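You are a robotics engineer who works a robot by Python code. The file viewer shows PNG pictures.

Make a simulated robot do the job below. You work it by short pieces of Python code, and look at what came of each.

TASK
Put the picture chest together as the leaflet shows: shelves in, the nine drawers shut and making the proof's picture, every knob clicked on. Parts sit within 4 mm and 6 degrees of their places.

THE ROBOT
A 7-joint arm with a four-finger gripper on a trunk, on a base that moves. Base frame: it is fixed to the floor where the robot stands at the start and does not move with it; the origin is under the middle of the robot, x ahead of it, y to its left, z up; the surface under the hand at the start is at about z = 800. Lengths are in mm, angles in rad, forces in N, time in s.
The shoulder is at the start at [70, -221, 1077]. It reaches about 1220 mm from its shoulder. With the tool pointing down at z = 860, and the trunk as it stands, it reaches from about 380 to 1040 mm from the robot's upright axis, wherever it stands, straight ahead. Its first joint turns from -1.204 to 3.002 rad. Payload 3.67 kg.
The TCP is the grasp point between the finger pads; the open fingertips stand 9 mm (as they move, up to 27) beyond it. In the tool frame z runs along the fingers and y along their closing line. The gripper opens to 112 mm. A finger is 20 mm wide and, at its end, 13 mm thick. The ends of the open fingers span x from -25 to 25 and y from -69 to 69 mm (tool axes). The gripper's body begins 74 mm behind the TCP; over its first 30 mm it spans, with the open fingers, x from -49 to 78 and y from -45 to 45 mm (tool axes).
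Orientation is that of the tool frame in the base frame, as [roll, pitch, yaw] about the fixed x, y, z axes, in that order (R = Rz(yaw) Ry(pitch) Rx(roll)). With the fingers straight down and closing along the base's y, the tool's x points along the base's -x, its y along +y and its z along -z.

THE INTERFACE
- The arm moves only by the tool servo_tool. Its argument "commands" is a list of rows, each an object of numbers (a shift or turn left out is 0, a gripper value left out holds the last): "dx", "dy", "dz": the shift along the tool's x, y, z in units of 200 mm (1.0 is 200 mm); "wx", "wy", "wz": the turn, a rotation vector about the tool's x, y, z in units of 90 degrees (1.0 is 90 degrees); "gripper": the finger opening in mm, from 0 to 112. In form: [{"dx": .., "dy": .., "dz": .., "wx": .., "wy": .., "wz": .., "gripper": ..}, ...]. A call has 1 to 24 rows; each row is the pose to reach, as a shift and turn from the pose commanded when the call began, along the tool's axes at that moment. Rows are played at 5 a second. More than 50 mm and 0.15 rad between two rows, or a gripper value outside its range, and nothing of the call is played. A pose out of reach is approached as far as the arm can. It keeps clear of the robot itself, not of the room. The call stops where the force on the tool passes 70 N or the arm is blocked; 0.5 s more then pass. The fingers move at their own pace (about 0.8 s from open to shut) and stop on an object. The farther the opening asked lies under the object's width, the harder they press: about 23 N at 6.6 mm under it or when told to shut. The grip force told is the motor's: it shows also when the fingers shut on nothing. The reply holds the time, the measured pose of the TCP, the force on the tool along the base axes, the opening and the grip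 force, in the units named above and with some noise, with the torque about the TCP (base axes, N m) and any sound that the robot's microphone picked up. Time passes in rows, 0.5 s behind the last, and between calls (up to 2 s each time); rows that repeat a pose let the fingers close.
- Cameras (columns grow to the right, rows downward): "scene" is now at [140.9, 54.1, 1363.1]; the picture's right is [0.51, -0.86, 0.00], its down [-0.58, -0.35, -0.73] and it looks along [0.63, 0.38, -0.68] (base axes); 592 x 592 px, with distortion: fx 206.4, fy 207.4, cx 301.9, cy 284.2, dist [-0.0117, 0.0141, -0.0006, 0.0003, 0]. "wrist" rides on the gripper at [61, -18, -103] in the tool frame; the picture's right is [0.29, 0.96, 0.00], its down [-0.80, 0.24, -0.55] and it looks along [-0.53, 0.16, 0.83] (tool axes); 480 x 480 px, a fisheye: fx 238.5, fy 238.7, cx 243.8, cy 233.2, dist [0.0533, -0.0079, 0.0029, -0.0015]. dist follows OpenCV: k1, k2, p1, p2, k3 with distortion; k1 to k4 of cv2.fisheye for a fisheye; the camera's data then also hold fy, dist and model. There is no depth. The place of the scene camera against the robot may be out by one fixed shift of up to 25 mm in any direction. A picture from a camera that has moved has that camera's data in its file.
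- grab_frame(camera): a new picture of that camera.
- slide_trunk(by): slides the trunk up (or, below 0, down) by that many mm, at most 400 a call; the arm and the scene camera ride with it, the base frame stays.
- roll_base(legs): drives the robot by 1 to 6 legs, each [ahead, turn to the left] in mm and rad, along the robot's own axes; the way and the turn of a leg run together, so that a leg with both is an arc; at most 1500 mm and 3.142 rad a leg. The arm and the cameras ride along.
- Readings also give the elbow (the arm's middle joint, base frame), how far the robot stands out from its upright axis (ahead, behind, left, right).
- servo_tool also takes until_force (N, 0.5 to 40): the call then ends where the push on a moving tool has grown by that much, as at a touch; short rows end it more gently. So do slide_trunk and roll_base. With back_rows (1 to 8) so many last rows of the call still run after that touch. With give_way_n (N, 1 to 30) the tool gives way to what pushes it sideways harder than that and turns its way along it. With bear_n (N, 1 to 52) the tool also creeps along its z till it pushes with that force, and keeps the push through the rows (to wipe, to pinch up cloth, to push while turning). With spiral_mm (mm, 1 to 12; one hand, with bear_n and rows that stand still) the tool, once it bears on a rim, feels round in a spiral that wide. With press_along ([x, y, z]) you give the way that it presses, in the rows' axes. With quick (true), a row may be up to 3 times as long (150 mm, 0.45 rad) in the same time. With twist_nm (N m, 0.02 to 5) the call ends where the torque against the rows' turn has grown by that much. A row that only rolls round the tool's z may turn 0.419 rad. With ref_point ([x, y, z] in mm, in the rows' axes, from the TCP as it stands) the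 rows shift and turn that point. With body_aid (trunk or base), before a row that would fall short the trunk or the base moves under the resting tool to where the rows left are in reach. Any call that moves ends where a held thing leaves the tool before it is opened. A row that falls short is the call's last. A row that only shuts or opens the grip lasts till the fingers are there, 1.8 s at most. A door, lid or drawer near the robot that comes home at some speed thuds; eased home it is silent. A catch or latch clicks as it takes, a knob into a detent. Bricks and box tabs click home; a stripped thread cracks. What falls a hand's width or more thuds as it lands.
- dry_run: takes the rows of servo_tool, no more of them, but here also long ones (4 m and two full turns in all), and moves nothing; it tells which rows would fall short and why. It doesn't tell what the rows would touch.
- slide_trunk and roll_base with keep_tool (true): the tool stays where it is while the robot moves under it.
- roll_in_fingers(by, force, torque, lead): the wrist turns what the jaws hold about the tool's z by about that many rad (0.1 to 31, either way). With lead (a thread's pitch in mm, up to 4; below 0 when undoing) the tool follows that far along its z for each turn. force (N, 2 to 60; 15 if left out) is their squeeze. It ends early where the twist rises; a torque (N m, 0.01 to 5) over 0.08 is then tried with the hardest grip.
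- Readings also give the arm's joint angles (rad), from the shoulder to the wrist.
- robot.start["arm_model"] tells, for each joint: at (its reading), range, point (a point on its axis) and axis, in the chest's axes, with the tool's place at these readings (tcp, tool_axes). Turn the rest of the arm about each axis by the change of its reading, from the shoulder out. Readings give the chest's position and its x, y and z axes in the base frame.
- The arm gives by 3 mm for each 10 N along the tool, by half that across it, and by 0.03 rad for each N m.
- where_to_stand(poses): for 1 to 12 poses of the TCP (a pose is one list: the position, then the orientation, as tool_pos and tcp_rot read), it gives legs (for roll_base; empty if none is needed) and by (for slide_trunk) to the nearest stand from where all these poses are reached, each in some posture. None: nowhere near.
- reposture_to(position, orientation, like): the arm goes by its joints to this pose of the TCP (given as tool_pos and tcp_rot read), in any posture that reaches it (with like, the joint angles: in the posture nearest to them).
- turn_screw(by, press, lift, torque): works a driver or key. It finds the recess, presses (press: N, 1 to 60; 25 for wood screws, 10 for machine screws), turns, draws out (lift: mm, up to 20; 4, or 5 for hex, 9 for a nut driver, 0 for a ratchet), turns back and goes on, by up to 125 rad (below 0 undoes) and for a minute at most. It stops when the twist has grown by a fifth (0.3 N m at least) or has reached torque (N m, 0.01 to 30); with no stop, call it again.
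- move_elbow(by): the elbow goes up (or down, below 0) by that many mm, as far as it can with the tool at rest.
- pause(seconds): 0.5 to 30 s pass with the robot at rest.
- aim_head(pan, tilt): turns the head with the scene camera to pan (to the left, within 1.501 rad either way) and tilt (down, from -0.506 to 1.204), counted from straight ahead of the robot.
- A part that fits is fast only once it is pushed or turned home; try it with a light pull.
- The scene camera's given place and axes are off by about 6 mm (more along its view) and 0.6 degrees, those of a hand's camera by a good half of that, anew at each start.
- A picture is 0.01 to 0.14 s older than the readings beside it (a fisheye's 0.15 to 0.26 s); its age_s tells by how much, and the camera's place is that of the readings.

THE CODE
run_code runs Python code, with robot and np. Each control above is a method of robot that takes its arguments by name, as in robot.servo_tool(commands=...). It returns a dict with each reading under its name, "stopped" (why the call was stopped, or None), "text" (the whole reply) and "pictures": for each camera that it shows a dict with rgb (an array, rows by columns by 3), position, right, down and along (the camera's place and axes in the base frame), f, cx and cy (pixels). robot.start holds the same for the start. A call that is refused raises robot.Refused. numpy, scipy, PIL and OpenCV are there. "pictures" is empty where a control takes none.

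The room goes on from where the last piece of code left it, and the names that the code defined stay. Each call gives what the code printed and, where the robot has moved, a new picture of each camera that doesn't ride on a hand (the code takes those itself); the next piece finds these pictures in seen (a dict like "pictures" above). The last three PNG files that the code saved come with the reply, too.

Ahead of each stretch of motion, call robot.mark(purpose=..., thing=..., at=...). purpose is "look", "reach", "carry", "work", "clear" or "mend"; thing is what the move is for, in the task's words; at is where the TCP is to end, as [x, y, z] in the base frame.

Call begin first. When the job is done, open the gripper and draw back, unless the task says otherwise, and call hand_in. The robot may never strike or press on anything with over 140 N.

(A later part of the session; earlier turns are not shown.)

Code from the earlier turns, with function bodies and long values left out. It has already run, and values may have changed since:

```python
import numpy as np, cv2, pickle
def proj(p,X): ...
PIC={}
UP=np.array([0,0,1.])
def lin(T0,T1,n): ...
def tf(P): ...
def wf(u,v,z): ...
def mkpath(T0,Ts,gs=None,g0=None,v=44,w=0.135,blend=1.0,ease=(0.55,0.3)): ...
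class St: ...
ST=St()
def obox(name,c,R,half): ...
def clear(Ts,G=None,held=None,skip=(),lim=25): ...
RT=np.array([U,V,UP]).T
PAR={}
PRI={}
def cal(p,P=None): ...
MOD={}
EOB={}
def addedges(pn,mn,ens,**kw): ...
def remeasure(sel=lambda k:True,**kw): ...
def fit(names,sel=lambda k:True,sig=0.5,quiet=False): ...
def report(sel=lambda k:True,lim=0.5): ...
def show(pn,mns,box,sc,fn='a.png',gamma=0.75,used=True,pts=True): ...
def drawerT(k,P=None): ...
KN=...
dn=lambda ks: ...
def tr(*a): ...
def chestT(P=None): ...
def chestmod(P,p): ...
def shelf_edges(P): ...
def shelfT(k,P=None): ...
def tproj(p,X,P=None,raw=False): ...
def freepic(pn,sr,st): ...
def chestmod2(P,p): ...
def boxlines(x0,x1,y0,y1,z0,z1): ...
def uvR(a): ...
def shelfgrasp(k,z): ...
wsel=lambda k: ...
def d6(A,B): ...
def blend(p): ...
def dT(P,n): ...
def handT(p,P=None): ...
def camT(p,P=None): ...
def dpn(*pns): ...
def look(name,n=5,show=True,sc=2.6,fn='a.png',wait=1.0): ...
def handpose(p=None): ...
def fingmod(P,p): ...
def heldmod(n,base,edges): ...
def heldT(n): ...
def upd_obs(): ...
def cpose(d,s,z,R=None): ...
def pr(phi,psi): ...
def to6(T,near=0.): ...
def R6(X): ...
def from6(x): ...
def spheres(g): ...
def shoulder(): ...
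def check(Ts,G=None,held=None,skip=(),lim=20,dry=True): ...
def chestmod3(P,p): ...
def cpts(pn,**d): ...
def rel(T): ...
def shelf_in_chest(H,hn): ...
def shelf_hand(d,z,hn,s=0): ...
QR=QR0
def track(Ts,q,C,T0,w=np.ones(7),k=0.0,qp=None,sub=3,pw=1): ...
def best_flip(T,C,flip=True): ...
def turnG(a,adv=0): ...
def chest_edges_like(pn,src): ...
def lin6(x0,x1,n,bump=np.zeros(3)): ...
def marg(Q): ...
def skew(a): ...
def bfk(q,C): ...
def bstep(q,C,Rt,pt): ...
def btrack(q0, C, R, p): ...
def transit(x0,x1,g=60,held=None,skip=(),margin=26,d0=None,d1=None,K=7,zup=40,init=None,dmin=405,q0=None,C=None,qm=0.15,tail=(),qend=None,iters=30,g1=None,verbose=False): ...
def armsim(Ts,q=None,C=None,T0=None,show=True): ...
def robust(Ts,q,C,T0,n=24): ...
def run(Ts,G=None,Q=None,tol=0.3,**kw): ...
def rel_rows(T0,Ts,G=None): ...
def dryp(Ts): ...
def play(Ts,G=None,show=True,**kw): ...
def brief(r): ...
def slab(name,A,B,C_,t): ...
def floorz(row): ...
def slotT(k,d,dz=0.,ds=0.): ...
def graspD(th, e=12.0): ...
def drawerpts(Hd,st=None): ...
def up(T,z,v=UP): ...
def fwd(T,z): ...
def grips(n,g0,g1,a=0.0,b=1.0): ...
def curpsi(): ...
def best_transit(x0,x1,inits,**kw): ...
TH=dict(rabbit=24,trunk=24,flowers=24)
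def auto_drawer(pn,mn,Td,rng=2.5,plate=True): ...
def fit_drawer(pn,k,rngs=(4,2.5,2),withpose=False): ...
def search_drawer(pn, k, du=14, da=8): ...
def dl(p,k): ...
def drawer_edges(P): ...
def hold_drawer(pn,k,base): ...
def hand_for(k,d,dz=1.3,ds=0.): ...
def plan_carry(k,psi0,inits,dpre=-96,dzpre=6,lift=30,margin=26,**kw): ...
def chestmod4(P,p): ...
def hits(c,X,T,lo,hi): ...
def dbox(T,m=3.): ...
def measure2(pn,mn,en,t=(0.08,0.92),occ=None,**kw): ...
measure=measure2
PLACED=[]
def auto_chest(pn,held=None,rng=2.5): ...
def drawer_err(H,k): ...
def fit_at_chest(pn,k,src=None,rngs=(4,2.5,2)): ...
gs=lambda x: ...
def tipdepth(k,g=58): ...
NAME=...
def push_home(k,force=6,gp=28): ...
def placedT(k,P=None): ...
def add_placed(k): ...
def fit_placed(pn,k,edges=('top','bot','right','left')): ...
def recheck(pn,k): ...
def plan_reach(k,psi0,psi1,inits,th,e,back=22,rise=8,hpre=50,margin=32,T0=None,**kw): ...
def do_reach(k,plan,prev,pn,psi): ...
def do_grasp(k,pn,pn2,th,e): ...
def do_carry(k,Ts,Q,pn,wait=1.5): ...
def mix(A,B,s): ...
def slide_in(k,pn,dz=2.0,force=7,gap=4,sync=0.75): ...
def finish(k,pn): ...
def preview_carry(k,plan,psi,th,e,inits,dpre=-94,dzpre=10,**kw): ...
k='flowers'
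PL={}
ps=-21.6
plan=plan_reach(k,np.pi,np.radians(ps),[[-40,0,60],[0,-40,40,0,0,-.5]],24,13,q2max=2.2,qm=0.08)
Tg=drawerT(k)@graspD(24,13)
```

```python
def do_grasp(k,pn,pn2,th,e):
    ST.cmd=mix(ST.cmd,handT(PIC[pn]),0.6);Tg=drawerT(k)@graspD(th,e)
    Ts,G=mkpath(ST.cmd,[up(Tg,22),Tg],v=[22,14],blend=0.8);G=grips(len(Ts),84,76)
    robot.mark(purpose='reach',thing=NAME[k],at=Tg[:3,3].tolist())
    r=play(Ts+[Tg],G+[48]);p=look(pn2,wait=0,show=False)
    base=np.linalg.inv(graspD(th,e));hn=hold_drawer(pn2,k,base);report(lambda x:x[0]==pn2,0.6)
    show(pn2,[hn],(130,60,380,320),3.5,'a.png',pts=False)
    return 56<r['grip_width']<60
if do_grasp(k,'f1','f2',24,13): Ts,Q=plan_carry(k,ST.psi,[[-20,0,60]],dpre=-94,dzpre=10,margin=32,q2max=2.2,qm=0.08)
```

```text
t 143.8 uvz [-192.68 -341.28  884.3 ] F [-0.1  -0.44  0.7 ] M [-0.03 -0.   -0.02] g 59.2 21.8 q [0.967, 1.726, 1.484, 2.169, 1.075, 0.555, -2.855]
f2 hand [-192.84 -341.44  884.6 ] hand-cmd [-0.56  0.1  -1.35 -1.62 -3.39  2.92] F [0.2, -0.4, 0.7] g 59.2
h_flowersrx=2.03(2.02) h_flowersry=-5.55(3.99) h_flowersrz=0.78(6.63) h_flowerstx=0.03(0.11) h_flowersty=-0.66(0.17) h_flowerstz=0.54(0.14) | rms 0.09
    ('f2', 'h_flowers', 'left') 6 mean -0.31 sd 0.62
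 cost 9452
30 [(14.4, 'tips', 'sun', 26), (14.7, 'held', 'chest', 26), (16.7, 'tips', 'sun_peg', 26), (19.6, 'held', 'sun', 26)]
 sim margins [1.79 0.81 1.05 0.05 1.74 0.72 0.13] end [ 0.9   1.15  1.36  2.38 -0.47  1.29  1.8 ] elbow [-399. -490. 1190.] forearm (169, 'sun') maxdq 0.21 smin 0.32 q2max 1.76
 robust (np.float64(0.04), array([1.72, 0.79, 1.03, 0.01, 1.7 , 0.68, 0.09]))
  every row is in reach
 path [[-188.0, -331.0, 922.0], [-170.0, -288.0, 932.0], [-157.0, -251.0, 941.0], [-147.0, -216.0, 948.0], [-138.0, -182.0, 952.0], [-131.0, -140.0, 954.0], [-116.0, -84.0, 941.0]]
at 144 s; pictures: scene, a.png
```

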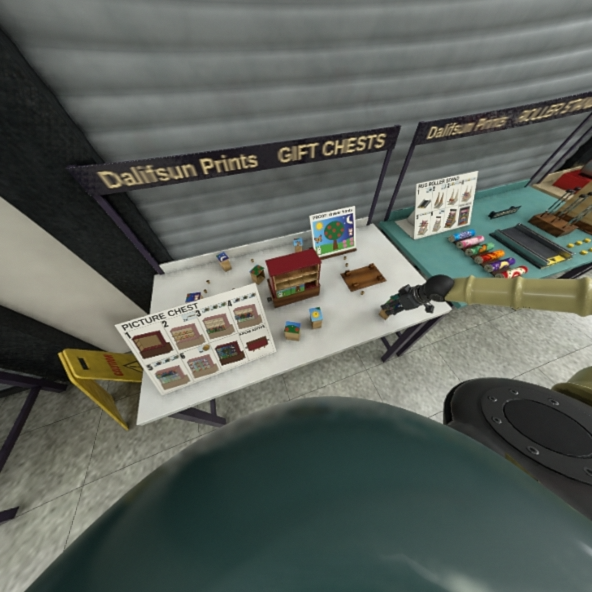

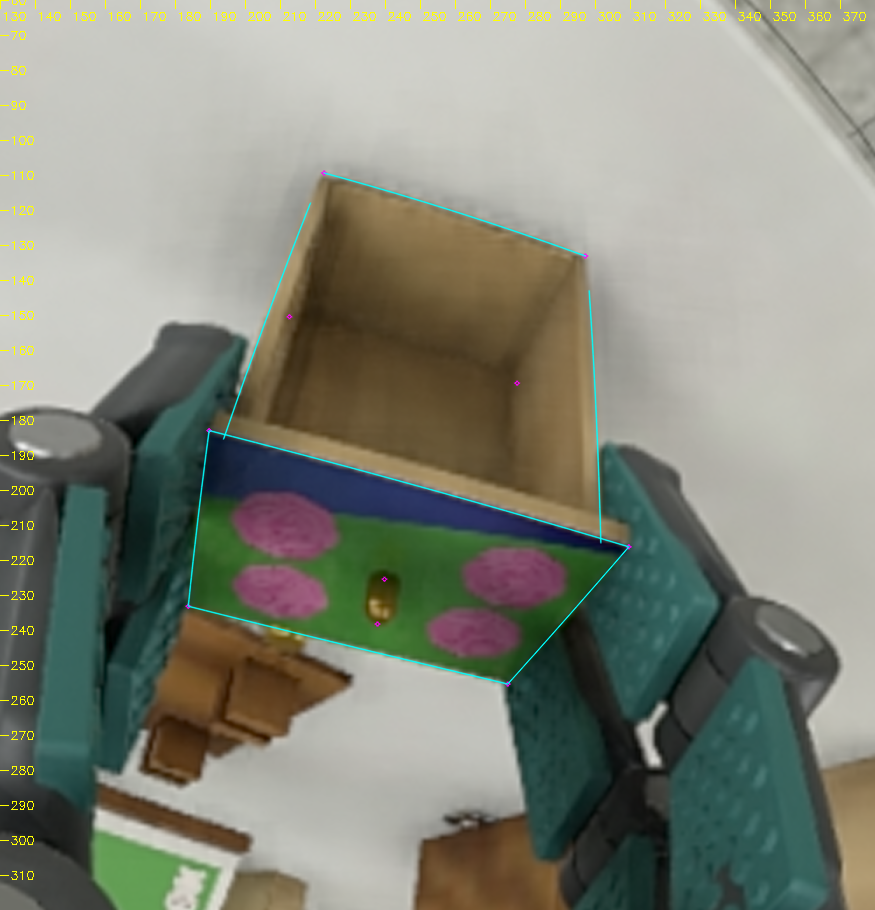

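```python
_upd=upd_obs
def upd_obs():
    _upd()
    for j in PLACED:
        T=placedT(j);obox('pp_'+j,T[:3,3]+T[:3,2]*5,T[:3,:3],[4,4,5]);obox('pf_'+j,T[:3,3]-T[:3,2]*2,T[:3,:3],[29,22.6,2.5])
    for j in KN:obox(j,wf(PAR[j+'_u'],PAR[j+'_v'],809),RT,[8,8,9])
upd_obs();print(clear(Ts,[58]*len(Ts),drawerpts(heldT('h_'+k)),lim=14))
do_carry(k,Ts,Q,'f3')
```

```text
[(9.9, 'held', 'table', 0), (10.5, 'held', 'pf_trunk', 29), (12.8, 'tips', 'sun', 29), (13.0, 'held', 'chest', 29)]
t 150.6 uvz [-100.42  -49.02  922.  ] F [ 0.37 -0.18  0.3 ] M [-0.02  0.01  0.  ] g 59.2 21.6 q [0.869, 1.154, 1.391, 2.379, -0.469, 1.281, 1.787]
f3 hand [-100.69  -49.13  922.15] hand-cmd [ 0.65 -0.11 -0.54 -3.99 -2.58  2.79] F [0.3, -0.3, 0.7] g 59.2
f3rx=0.59(1.07) f3ry=-0.08(1.06) f3rz=-0.29(0.87) f3tx=0.30(0.14) f3ty=-0.17(0.15) f3tz=-0.34(0.19) h_flowersrx=1.85(1.46) h_flowersry=-3.73(3.28) h_flowersrz=2.79(5.23) h_flowerstx=-0.00(0.10) h_flowersty=-0.63(0.14) h_flowerstz=0.57(0.11) | rms 0.10
    ('f3', 'p_rabbit', 'top') 35 mean -0.54 sd 0.69
   bBL [-15.84   0.38   9.94]   bBR [-15.56   0.38  10.27]  front [-93.57   0.09   9.93] rot [-6.05 -2.29  5.28]
  fitted hand - cmd [ 0.46  0.06 -0.12 -4.02 -2.5   3.46]
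at 152 s; pictures: scene, a.png
```

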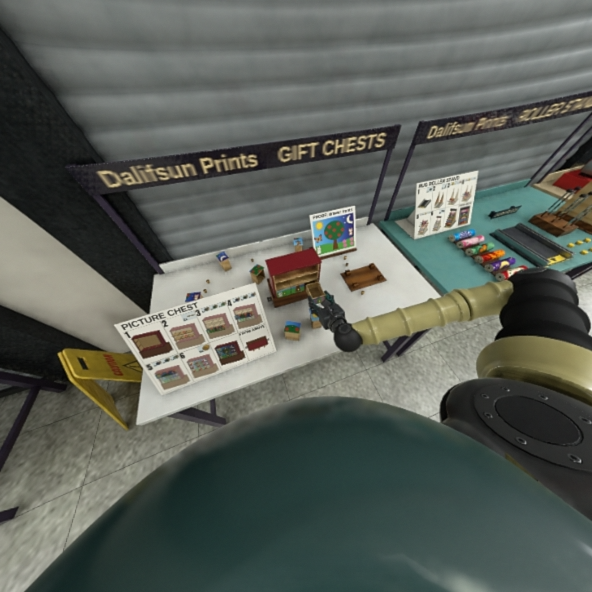

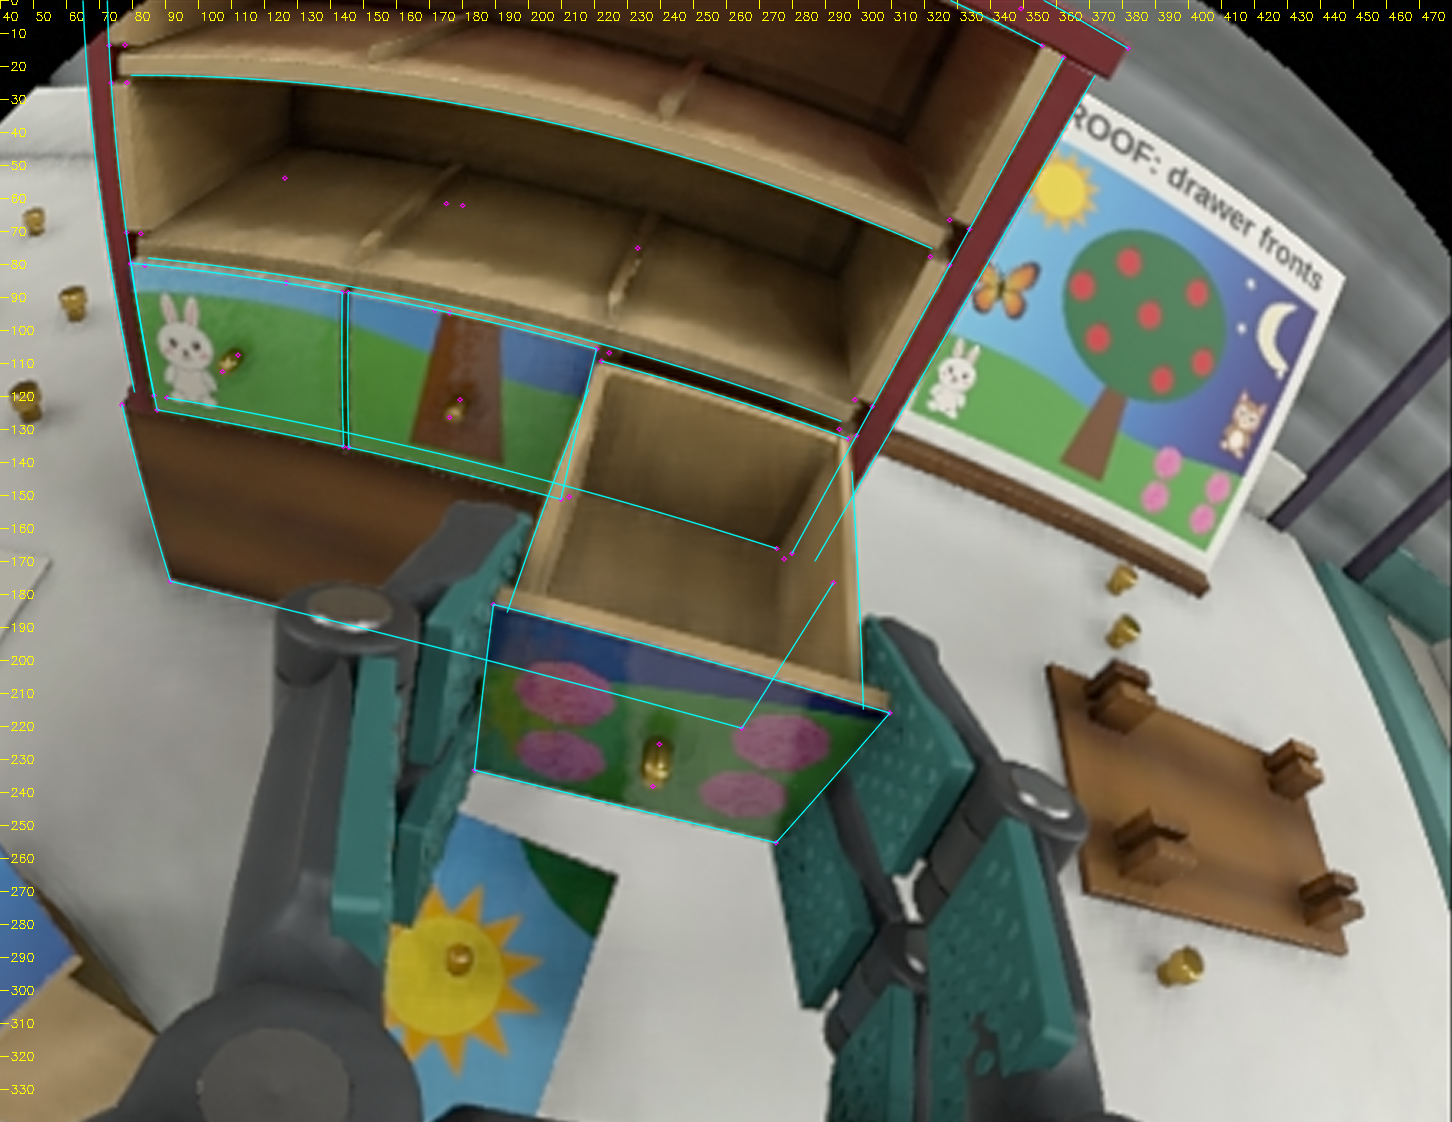

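```python
if slide_in(k,'f3'):
    finish(k,'f4')
else: p=look('f4',wait=0)
```

```text
t 155.2 uvz [-39.46 -48.34 915.3 ] F [-0.09  0.99 -0.4 ] M [ 0.   -0.01  0.02] g 59.2 21.7 q [0.915, 1.103, 1.433, 2.272, -0.386, 1.216, 1.777]
   bBL [45.9  -0.22  2.6 ]   bBR [45.73 -0.22  2.87]  front [-32.07   0.12   2.51] rot [-4.94 -2.8  -3.13]
[(3.6, 'tips', 'pf_trunk', 4), (9.3, 'tips', 'pp_trunk', 0), (11.8, 'body', 'sun_peg', 4)]
t 159.1 uvz [-39.07 -48.66 911.9 ] F [-1.07 -0.67 -0.5 ] M [ 0.01  0.02 -0.03] g 27.5 0.0 q [0.906, 1.101, 1.435, 2.265, -0.393, 1.215, 1.782]
    stopped in row 7 : the force on the tool changed by as much as was asked; the commanded pose now lies on the row's line, as far along as the tool got
  leading tip at [ -5.62 -60.4  923.95]
f4 hand [-39.74 -48.99 911.88] hand-cmd [ 0.  0.  0.  0.  0. -0.] F [-0.4, -1.2, -0.5] g 27.5
f4rx=0.07(1.01) f4ry=-1.50(0.89) f4rz=0.01(0.94) f4tx=-0.86(0.09) f4ty=-0.27(0.14) f4tz=0.42(0.14) flowers_pd=-6.37(0.27) flowers_ps=-0.28(0.14) flowers_pz=1.64(0.26) | rms 0.07
at 159 s; pictures: scene, a.png
```

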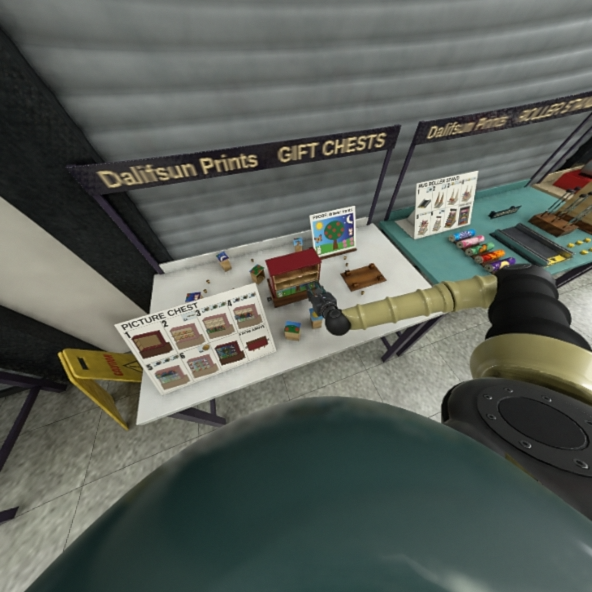

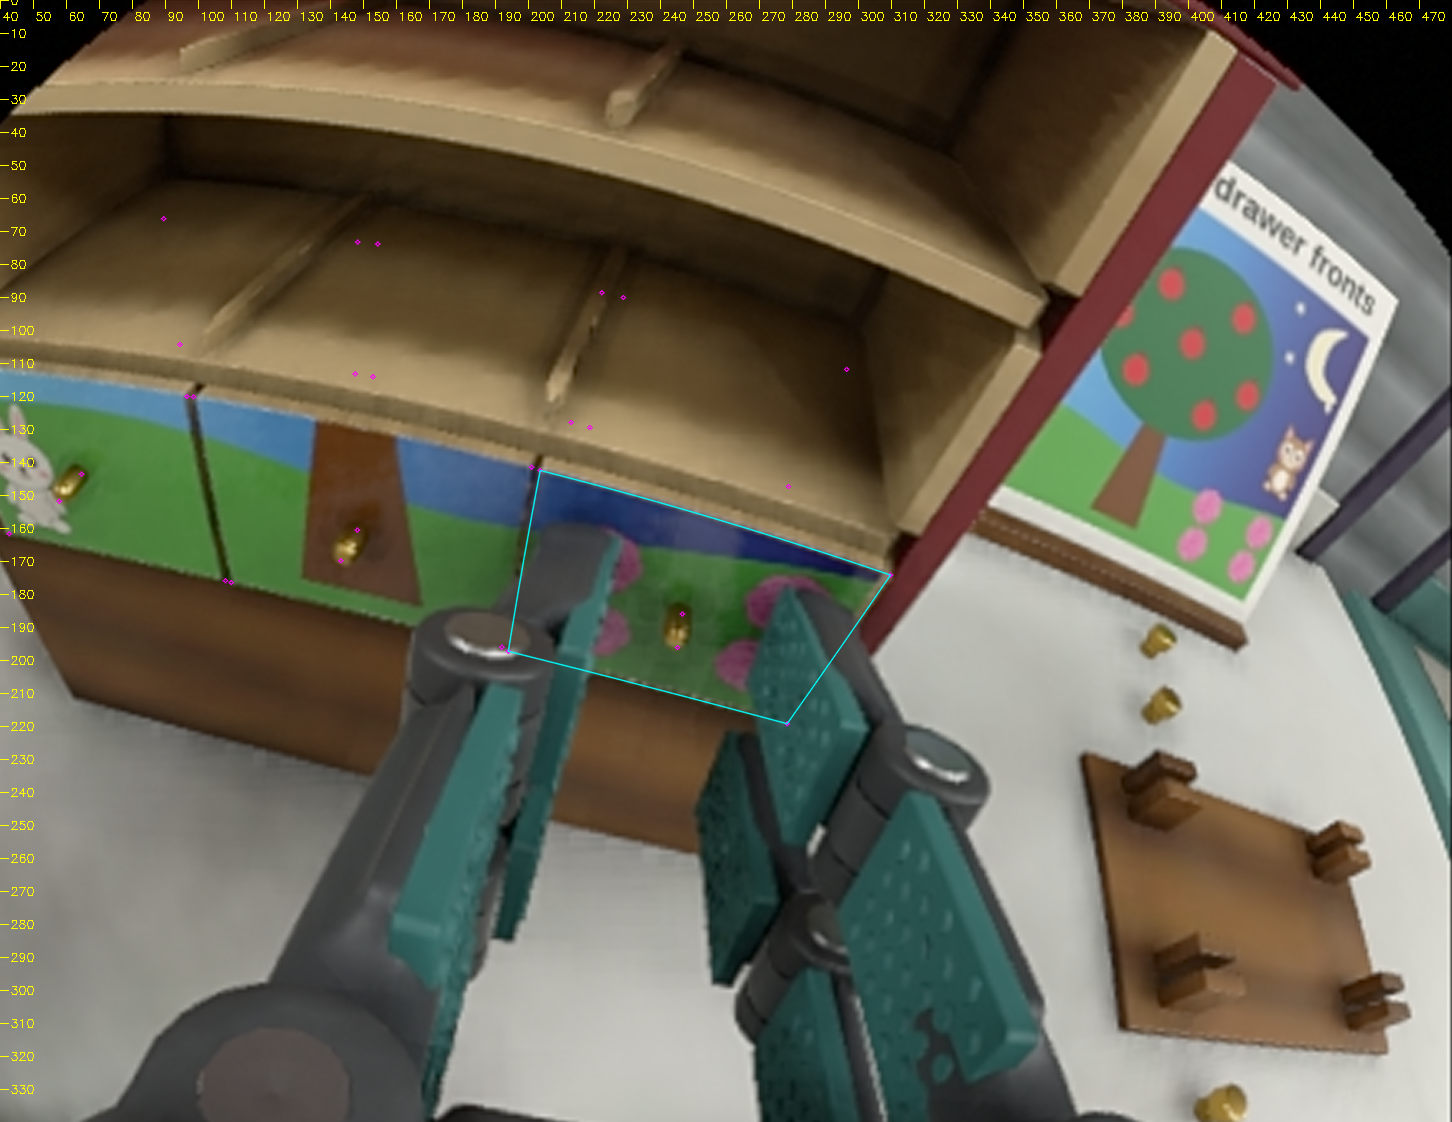

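```python
for j in PLACED:PAR[j+'_pd']=-4.6;PAR[j+'_pz']=0.3
k='butterfly';TH[k]=10;ps=(90-PAR[k+'_a'])
plan=plan_reach(k,np.pi,np.radians(ps),[[-40,0,150],[0,-120,60]],10,12)
preview_carry(k,plan,np.radians(ps),10,12,[[-40,0,150]],dpre=-100,dzpre=2)
```

```text
cost 5276
17 [(20.4, 'body', 'proof', 16), (20.6, 'body', 'proofprop', 16)]
 sim margins [1.42 0.85 1.02 0.05 1.41 0.54 1.22] end [ 1.41  0.45  1.45  0.87  1.45  1.45 -0.81] elbow [-112. -221. 1269.] forearm (60, 'banner') maxdq 0.25 smin 0.47 q2max 1.31
 robust (np.float64(0.04), array([1.4 , 0.81, 0.99, 0.03, 1.4 , 0.52, 1.21]))
  every row is in reach
 grasp clearance [(19.9, 'body', 'proofprop', 0), (20.2, 'tips', 'rail', 0), (25.2, 'tips', 'proofprop', 0), (26.9, 'body', 'proof', 0)]
 path [[-70.0, -89.0, 1009.0], [12.0, -100.0, 1105.0], [170.0, -77.0, 1081.0], [296.0, -85.0, 974.0]]
 cost 8493
 carry 20
 sim margins [1.45 0.84 1.11 0.05 1.41 0.15 1.22] end [ 0.93  0.85  1.25  2.37 -0.69  1.65  1.78] elbow [-297. -396. 1119.] forearm (71, 'banner') maxdq 0.22 smin 0.45 q2max 0.86
at 159 s; pictures: scene
```

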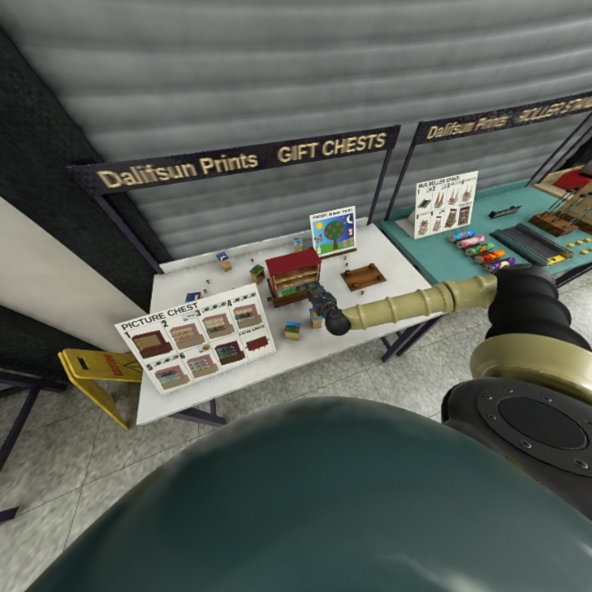

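```python
import inspect
print(k,ps,TH,ST.psi,tf(ST.cmd[:3,3]))
do_reach(k,plan,NAME['flowers'],'b1',np.radians(ps))
print([round(PAR[k+s],1) for s in('_u','_v','_a')])
```

```text
butterfly 107.0582112820166 {'rabbit': 24, 'trunk': 24, 'flowers': 24, 'butterfly': 10} 3.141592653589793 [-39.7  -48.71 910.92]
t 163.8 uvz [315.97 -89.91 938.3 ] F [ 0.13 -0.63  0.2 ] M [ 0.01  0.   -0.01] g 83.5 0.0 q [1.422, 0.45, 1.438, 0.873, 1.473, 1.454, -0.822]
b1 hand [316.49 -91.38 938.76] hand-cmd [0.86 1.78 0.14 8.21 4.5  6.95] F [-0.1, 0.0, 0.0] g 83.5
search butterfly (np.float64(1.5), np.float64(1.5), np.float64(2.0))
butterfly_u=316.00(0.09) butterfly_v=-94.45(0.09) butterfly_a=-17.15(0.31) | rms 0.28
  shift [-0.56 -0.94 -2.09]
    ('b1', 'butterfly', 'eTR') 10 mean -0.63 sd 0.65
    ('b1', 'butterfly', 'top') 40 mean -0.51 sd 0.92
[316.0, -94.4, -17.1]
at 165 s; pictures: scene, a.png
```

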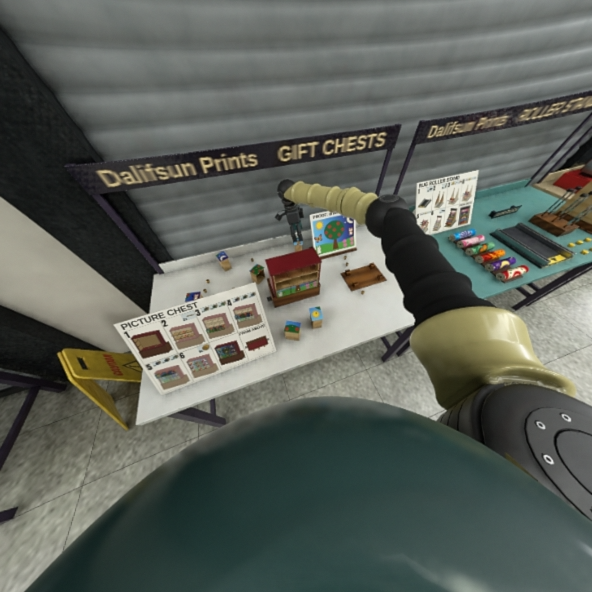

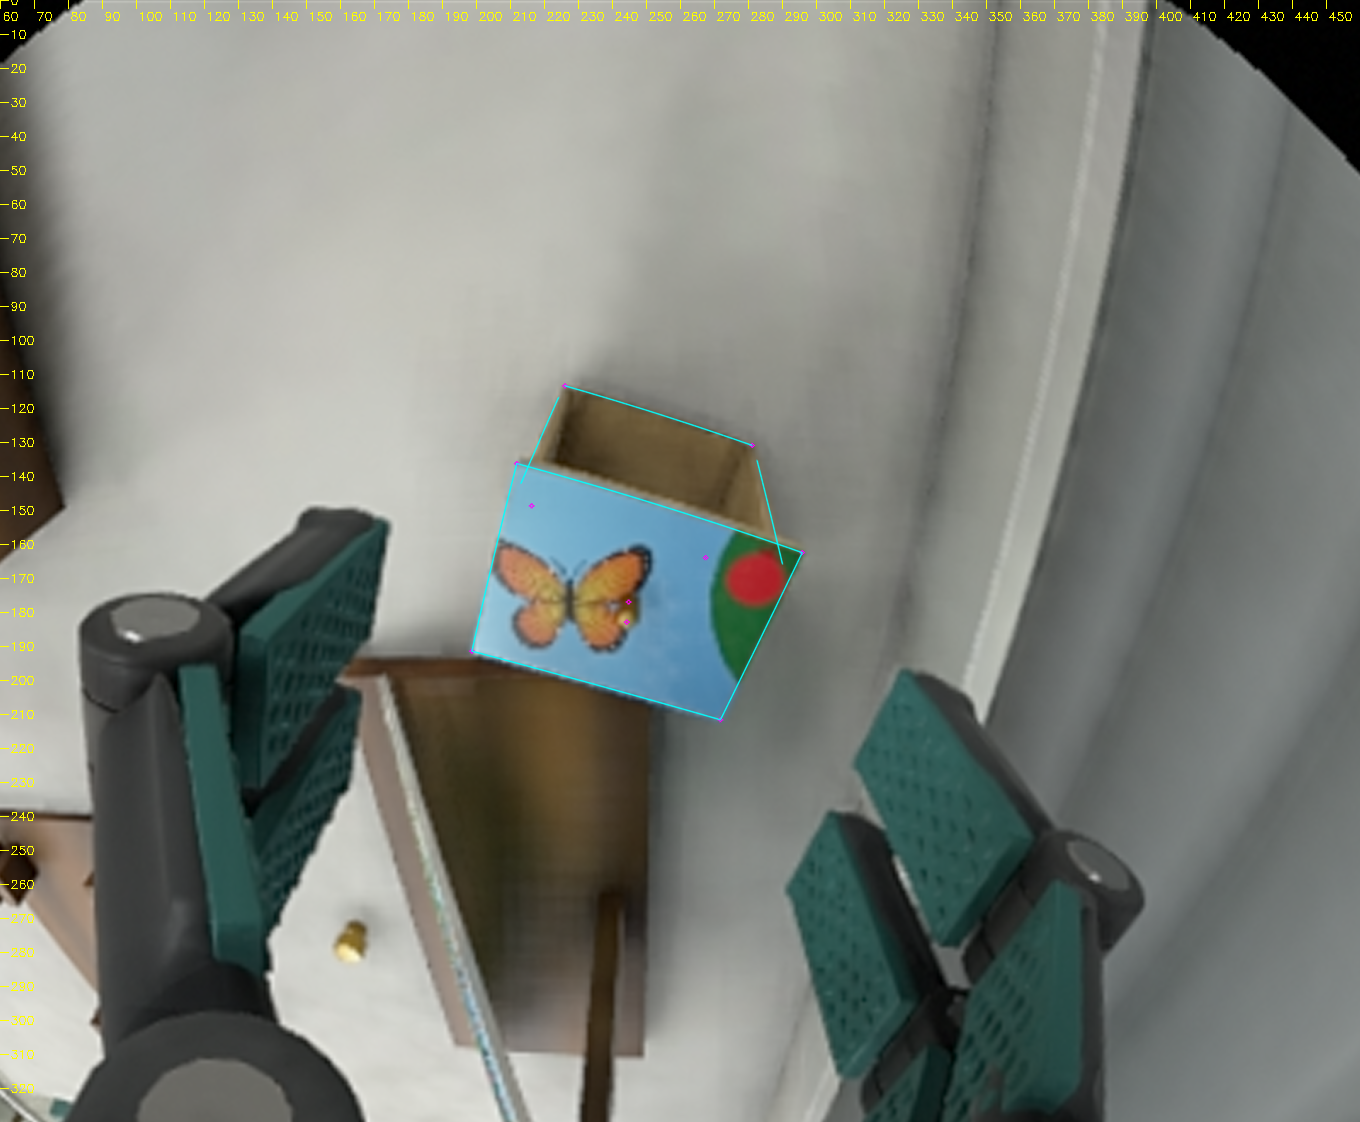

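```python
ok=do_grasp(k,'b1','b2',10,12);print(ok)
if ok: Ts,Q=plan_carry(k,ST.psi,[[-40,0,150]],dpre=-100,dzpre=2,margin=32)
```

```text
t 166.6 uvz [316.69 -92.97 888.8 ] F [-0.14 -0.01 -0.8 ] M [0.03 0.03 0.01] g 58.4 23.3 q [1.374, 0.422, 1.421, 0.817, 1.461, 1.393, -0.824]
b2 hand [316.75 -92.64 889.17] hand-cmd [ 0.18 -0.04  0.56  0.29 -5.19 -1.87] F [-0.1, -0.1, -0.8] g 58.4
h_butterflyrx=-51.24(12.90) h_butterflyry=2.87(7.59) h_butterflyrz=1.72(7.21) h_butterflytx=0.16(0.31) h_butterflyty=1.51(0.73) h_butterflytz=1.29(0.94) | rms 0.08
True
 cost 8524
22 []
 sim margins [1.43 0.82 1.13 0.05 1.4  0.15 1.2 ] end [ 0.94  0.84  1.22  2.35 -0.75  1.67  1.8 ] elbow [-291. -392. 1115.] forearm (72, 'banner') maxdq 0.20 smin 0.43 q2max 0.86
 robust (np.float64(0.02), array([1.41, 0.79, 1.12, 0.01, 1.39, 0.1 , 1.19]))
  every row is in reach
 path [[300.0, -82.0, 954.0], [217.0, -28.0, 1050.0], [119.0, 25.0, 1106.0], [-10.0, 79.0, 1117.0], [-126.0, 97.0, 1030.0]]
at 167 s; pictures: scene, a.png
```

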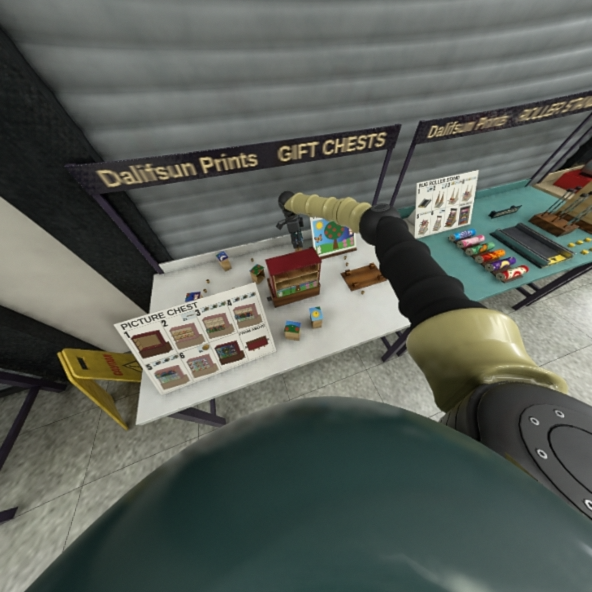

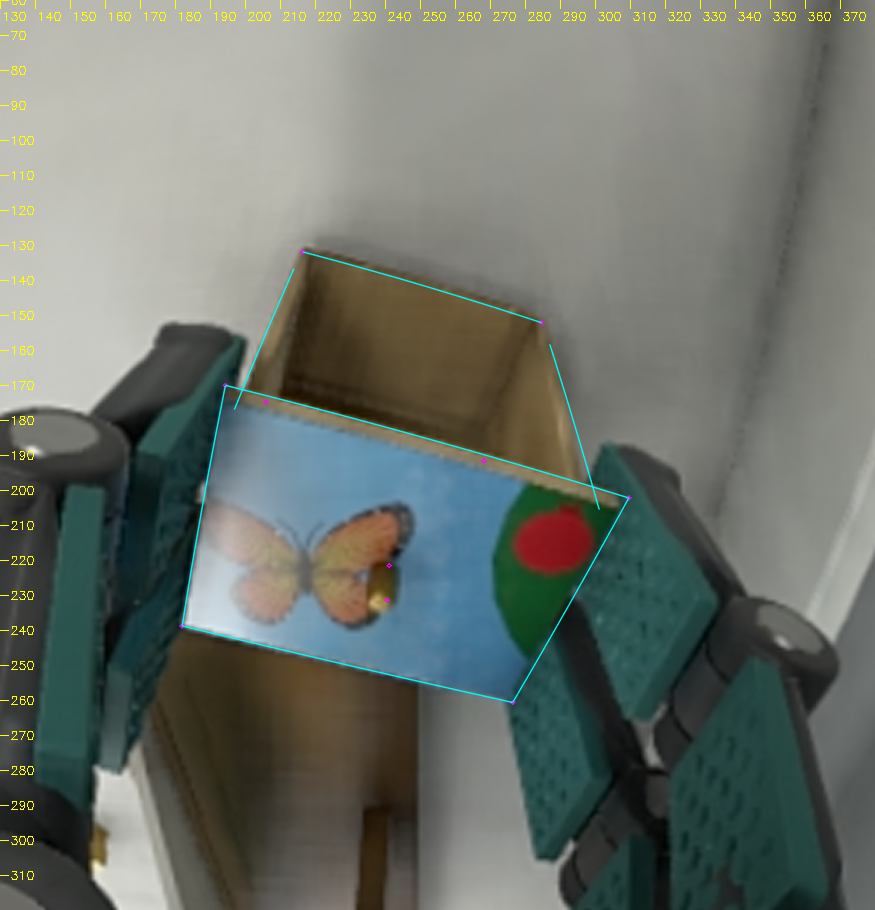

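```python
print(drawer_edges(PAR).keys())
_de0=drawer_edges if drawer_edges.__name__=='drawer_edges' else _de0
def drawer_edges2(P):
    e=_de0(P);w=P['dw']/2;h=P['dh']/2;t=-P['pt']
    e['top_p']=([-w,h,t],[w,h,t]);e['bot_p']=([-w,-h,t],[w,-h,t]);e['left_p']=([-w,-h,t],[-w,h,t]);e['right_p']=([w,-h,t],[w,h,t])
    return e
drawer_edges=drawer_edges2
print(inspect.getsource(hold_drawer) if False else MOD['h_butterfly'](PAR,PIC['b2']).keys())
import dis
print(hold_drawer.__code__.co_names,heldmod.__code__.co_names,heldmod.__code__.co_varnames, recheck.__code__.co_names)
print(MOD['butterfly'](PAR,PIC['b1']).keys())
print({x:PRI[x] for x in PRI if x.startswith('h_butterfly')})
```

```text
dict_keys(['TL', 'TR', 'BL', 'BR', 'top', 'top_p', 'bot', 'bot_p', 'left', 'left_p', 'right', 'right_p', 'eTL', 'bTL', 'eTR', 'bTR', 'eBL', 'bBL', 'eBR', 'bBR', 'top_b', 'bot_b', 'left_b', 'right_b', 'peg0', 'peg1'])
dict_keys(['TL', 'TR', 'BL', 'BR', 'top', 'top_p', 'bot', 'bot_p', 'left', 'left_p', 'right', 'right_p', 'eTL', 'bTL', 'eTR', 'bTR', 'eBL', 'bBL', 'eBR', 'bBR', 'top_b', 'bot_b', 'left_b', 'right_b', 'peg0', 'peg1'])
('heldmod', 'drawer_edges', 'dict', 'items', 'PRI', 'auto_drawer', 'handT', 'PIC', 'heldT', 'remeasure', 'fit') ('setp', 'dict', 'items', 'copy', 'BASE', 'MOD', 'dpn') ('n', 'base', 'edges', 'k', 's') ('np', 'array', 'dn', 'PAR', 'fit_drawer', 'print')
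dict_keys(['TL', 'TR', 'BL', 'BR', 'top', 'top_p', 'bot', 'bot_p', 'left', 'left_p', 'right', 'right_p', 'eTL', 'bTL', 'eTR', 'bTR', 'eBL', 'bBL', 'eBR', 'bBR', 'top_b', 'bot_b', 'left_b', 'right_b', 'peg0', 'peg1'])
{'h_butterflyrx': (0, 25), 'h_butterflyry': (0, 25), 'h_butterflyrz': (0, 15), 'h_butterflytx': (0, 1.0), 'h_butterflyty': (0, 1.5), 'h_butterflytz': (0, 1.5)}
at 167 s; pictures: none, as the robot has not moved
```

```python
drawer_edges=_de0
def refit_held(pn,k,reset=True,extra=()):
    hn='h_'+k
    if reset:
        for x in dpn(hn):PAR[x]=0.
    Td=handT(PIC[pn])@heldT(hn);auto_drawer(pn,hn,Td);del EOB[(pn,hn,'top')]
    sel=lambda x:x[:2]==(pn,hn)
    remeasure(sel,rng=2.5);fit(dpn(hn),sel,quiet=True)
    addedges(pn,hn,['top','top_p'])
    for rg in(1.6,1.3):
        remeasure(sel,rng=rg);fit(dpn(hn),sel,quiet=rg>1.5)
    report(sel,0.4)
refit_held('b2',k)
show('b2',['h_'+k],(160,110,330,280),6,'a.png',pts=False)
print(d6(handT(PIC['b2'])@heldT('h_'+k),drawerT(k)))
```

```text
h_butterflyrx=-5.37(11.05) h_butterflyry=-1.27(7.92) h_butterflyrz=7.75(6.63) h_butterflytx=-0.01(0.31) h_butterflyty=-0.94(0.65) h_butterflytz=0.13(0.84) | rms 0.11
[ 0.06  0.92 -0.69  5.24  4.82 -5.87]
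at 167 s; pictures: a.png
```

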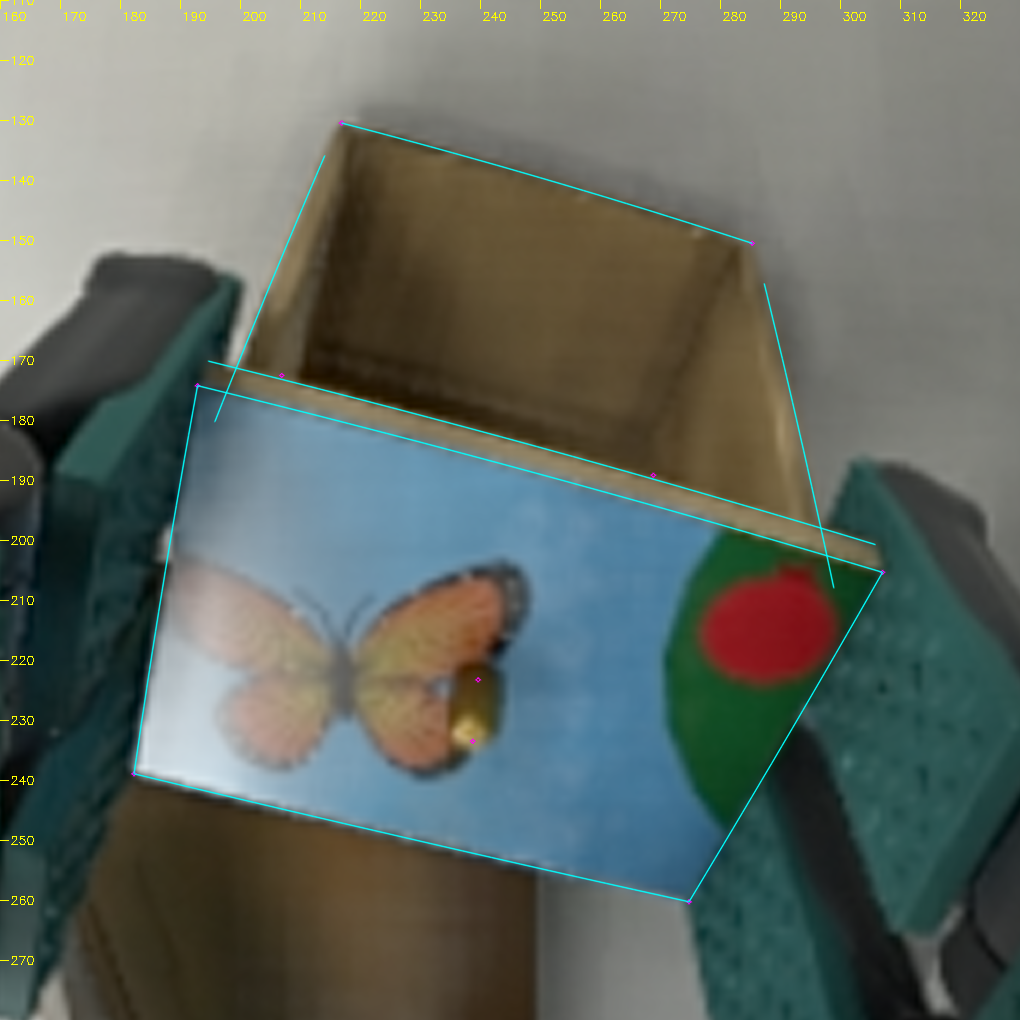

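```python
_ad0=auto_drawer if auto_drawer.__name__=='auto_drawer' else _ad0
def auto_drawer2(pn,mn,Td,rng=2.5,plate=True):
    _ad0(pn,mn,Td,rng,plate);p=PIC[pn];c=cal(p);cc=(np.linalg.inv(Td)@np.r_[c['position'],1])[:3];h=PAR['dh']/2
    if plate and cc[1]>h:
        uu=proj(c,np.array([(Td@[0,h,z,1])[:3] for z in(0,-PAR['pt'])]));sep=np.linalg.norm(uu[0]-uu[1])
        if sep>2.6:
            addedges(pn,mn,['top_p'],rng=rng)
            for en in('top','top_p'):EOB[(pn,mn,en)]['mx']=sep*0.42
        else:EOB[(pn,mn,'top')]['w']=0.3
auto_drawer=auto_drawer2
def remeasure(sel=lambda k:True,**kw):
    for k_,o in EOB.items():
        if sel(k_):
            a={**o['kw'],**kw}
            if 'mx' in o:a['rng']=min(a.get('rng',3),o['mx'])
            o['pts']=measure(*k_,**a)
Ts,Q=plan_carry(k,ST.psi,[[-40,0,150]],dpre=-100,dzpre=2,margin=32)
```

```text
cost 8674
22 []
 sim margins [1.43 0.82 1.13 0.05 1.4  0.15 1.21] end [ 0.94  0.85  1.24  2.37 -0.69  1.65  1.79] elbow [-294. -396. 1119.] forearm (72, 'banner') maxdq 0.20 smin 0.43 q2max 0.87
 robust (np.float64(0.02), array([1.41, 0.79, 1.12, 0.01, 1.39, 0.1 , 1.2 ]))
  every row is in reach
 path [[301.0, -82.0, 953.0], [217.0, -29.0, 1051.0], [119.0, 23.0, 1106.0], [-8.0, 77.0, 1116.0], [-128.0, 98.0, 1032.0]]
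at 167 s; pictures: scene
```

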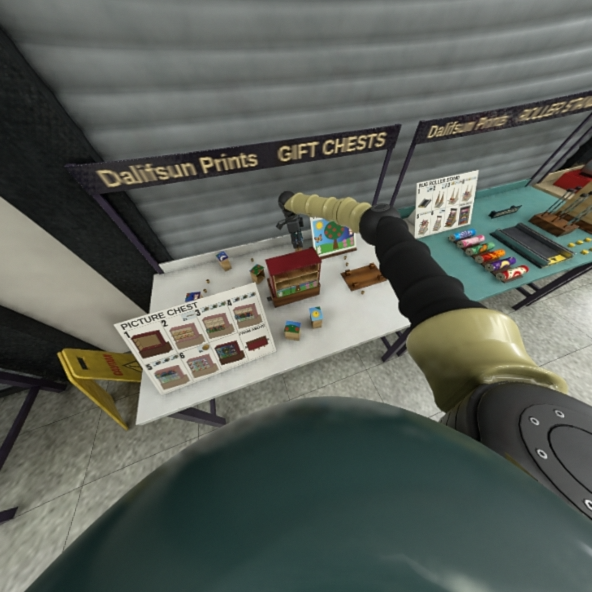

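```python
print(QR.T)
do_carry(k,Ts,Q,'b3')
```

```text
[[-1.15 -0.4  -2.57  0.03 -2.86 -2.01 -3.  ]
 [ 2.97  2.57  2.57  2.51  2.86  2.01  3.  ]]
t 171.5 uvz [-111.61   70.24  960.5 ] F [ 0.31 -1.04 -0.1 ] M [0.01 0.01 0.  ] g 58.4 22.5 q [0.92, 0.853, 1.265, 2.367, -0.698, 1.639, 1.782]
b3 hand [-112.07   70.5   960.75] hand-cmd [-0.68 -0.07 -0.08  0.93  0.44 -1.76] F [0.0, 0.4, -0.1] g 58.4
b3rx=0.54(1.12) b3ry=-1.44(1.05) b3rz=-1.67(0.97) b3tx=-0.29(0.16) b3ty=0.11(0.17) b3tz=0.87(0.21) h_butterflyrx=-3.28(1.65) h_butterflyry=-1.30(5.37) h_butterflyrz=5.71(4.50) h_butterflytx=-0.18(0.20) h_butterflyty=-1.09(0.13) h_butterflytz=0.02(0.19) | rms 0.12
   bBL [-21.91  -0.06   1.37]   bBR [-21.97  -0.06   1.29]  front [-99.77  -0.02   1.31] rot [ 1.43 -0.22 -0.97]
  fitted hand - cmd [ 0.13 -0.17 -0.51 -0.64  1.86 -0.93]
at 173 s; pictures: scene, a.png
```

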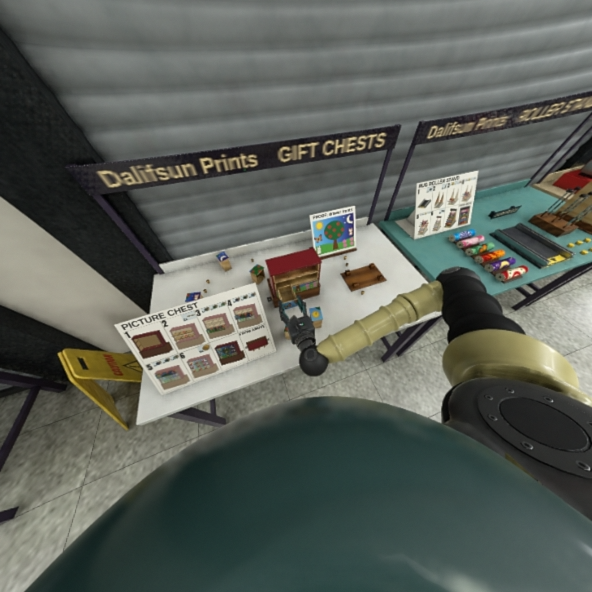

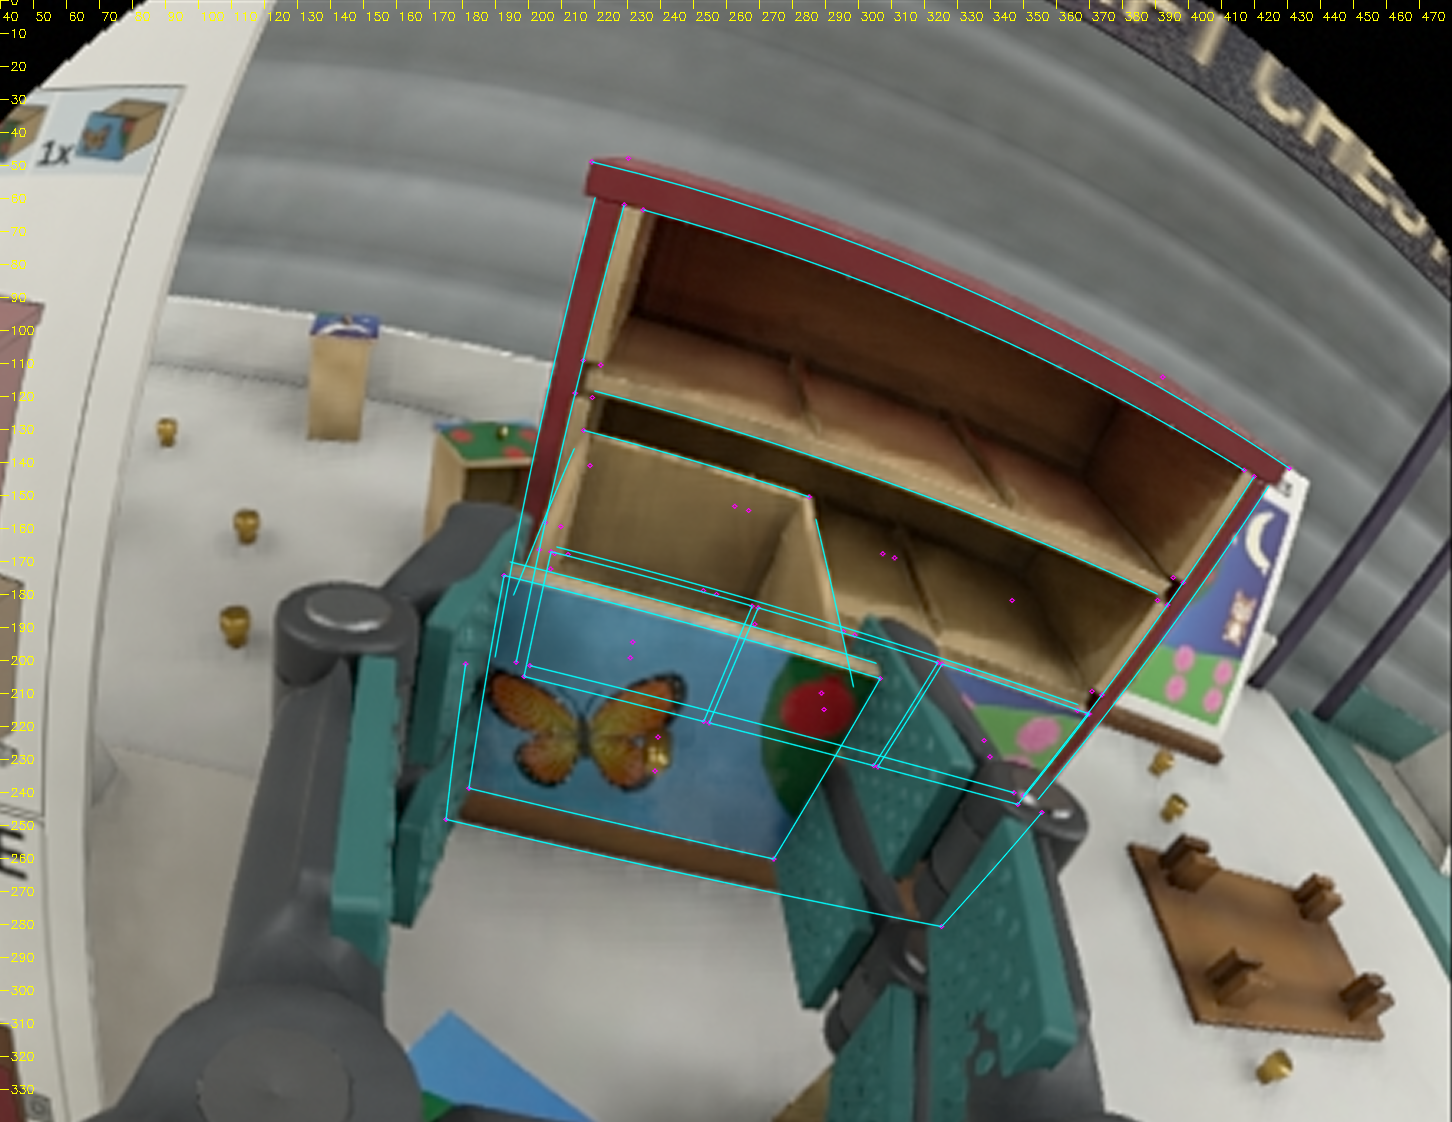

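```python
if slide_in(k,'b3'): finish(k,'b4')
```

```text
t 176.3 uvz [-35.78  71.36 960.4 ] F [-0.26  0.47 -0.3 ] M [-0.03 -0.03 -0.04] g 58.4 22.5 q [0.986, 0.838, 1.323, 2.258, -0.592, 1.527, 1.808]
   bBL [53.    0.02  1.8 ]   bBR [52.9   0.02  1.74]  front [-24.89   0.13   1.7 ] rot [ 1.2  -0.98 -1.75]
[(5.6, 'tips', 'pf_rabbit', 4), (6.9, 'tips', 'pf_trunk', 4)]
t 180.0 uvz [-36.49  72.07 952.5 ] F [-1.56 -0.79 -0.5 ] M [ 0.04 -0.03  0.  ] g 27.5 0.1 q [0.972, 0.838, 1.325, 2.246, -0.606, 1.518, 1.817]
    stopped in row 7 : the force on the tool changed by as much as was asked; the commanded pose now lies on the row's line, as far along as the tool got
  leading tip at [ -5.58  59.92 972.75]
b4 hand [-36.66  71.52 952.59] hand-cmd [ 0.  0.  0. -0. -0. -0.] F [-0.7, -1.6, -0.5] g 27.5
b4rx=-0.20(1.11) b4ry=-0.99(1.01) b4rz=-0.98(0.92) b4tx=0.21(0.09) b4ty=0.36(0.10) b4tz=0.71(0.18) butterfly_pd=-4.42(0.39) butterfly_ps=0.15(0.12) butterfly_pz=-0.58(0.23) | rms 0.14
at 180 s; pictures: scene, a.png
```

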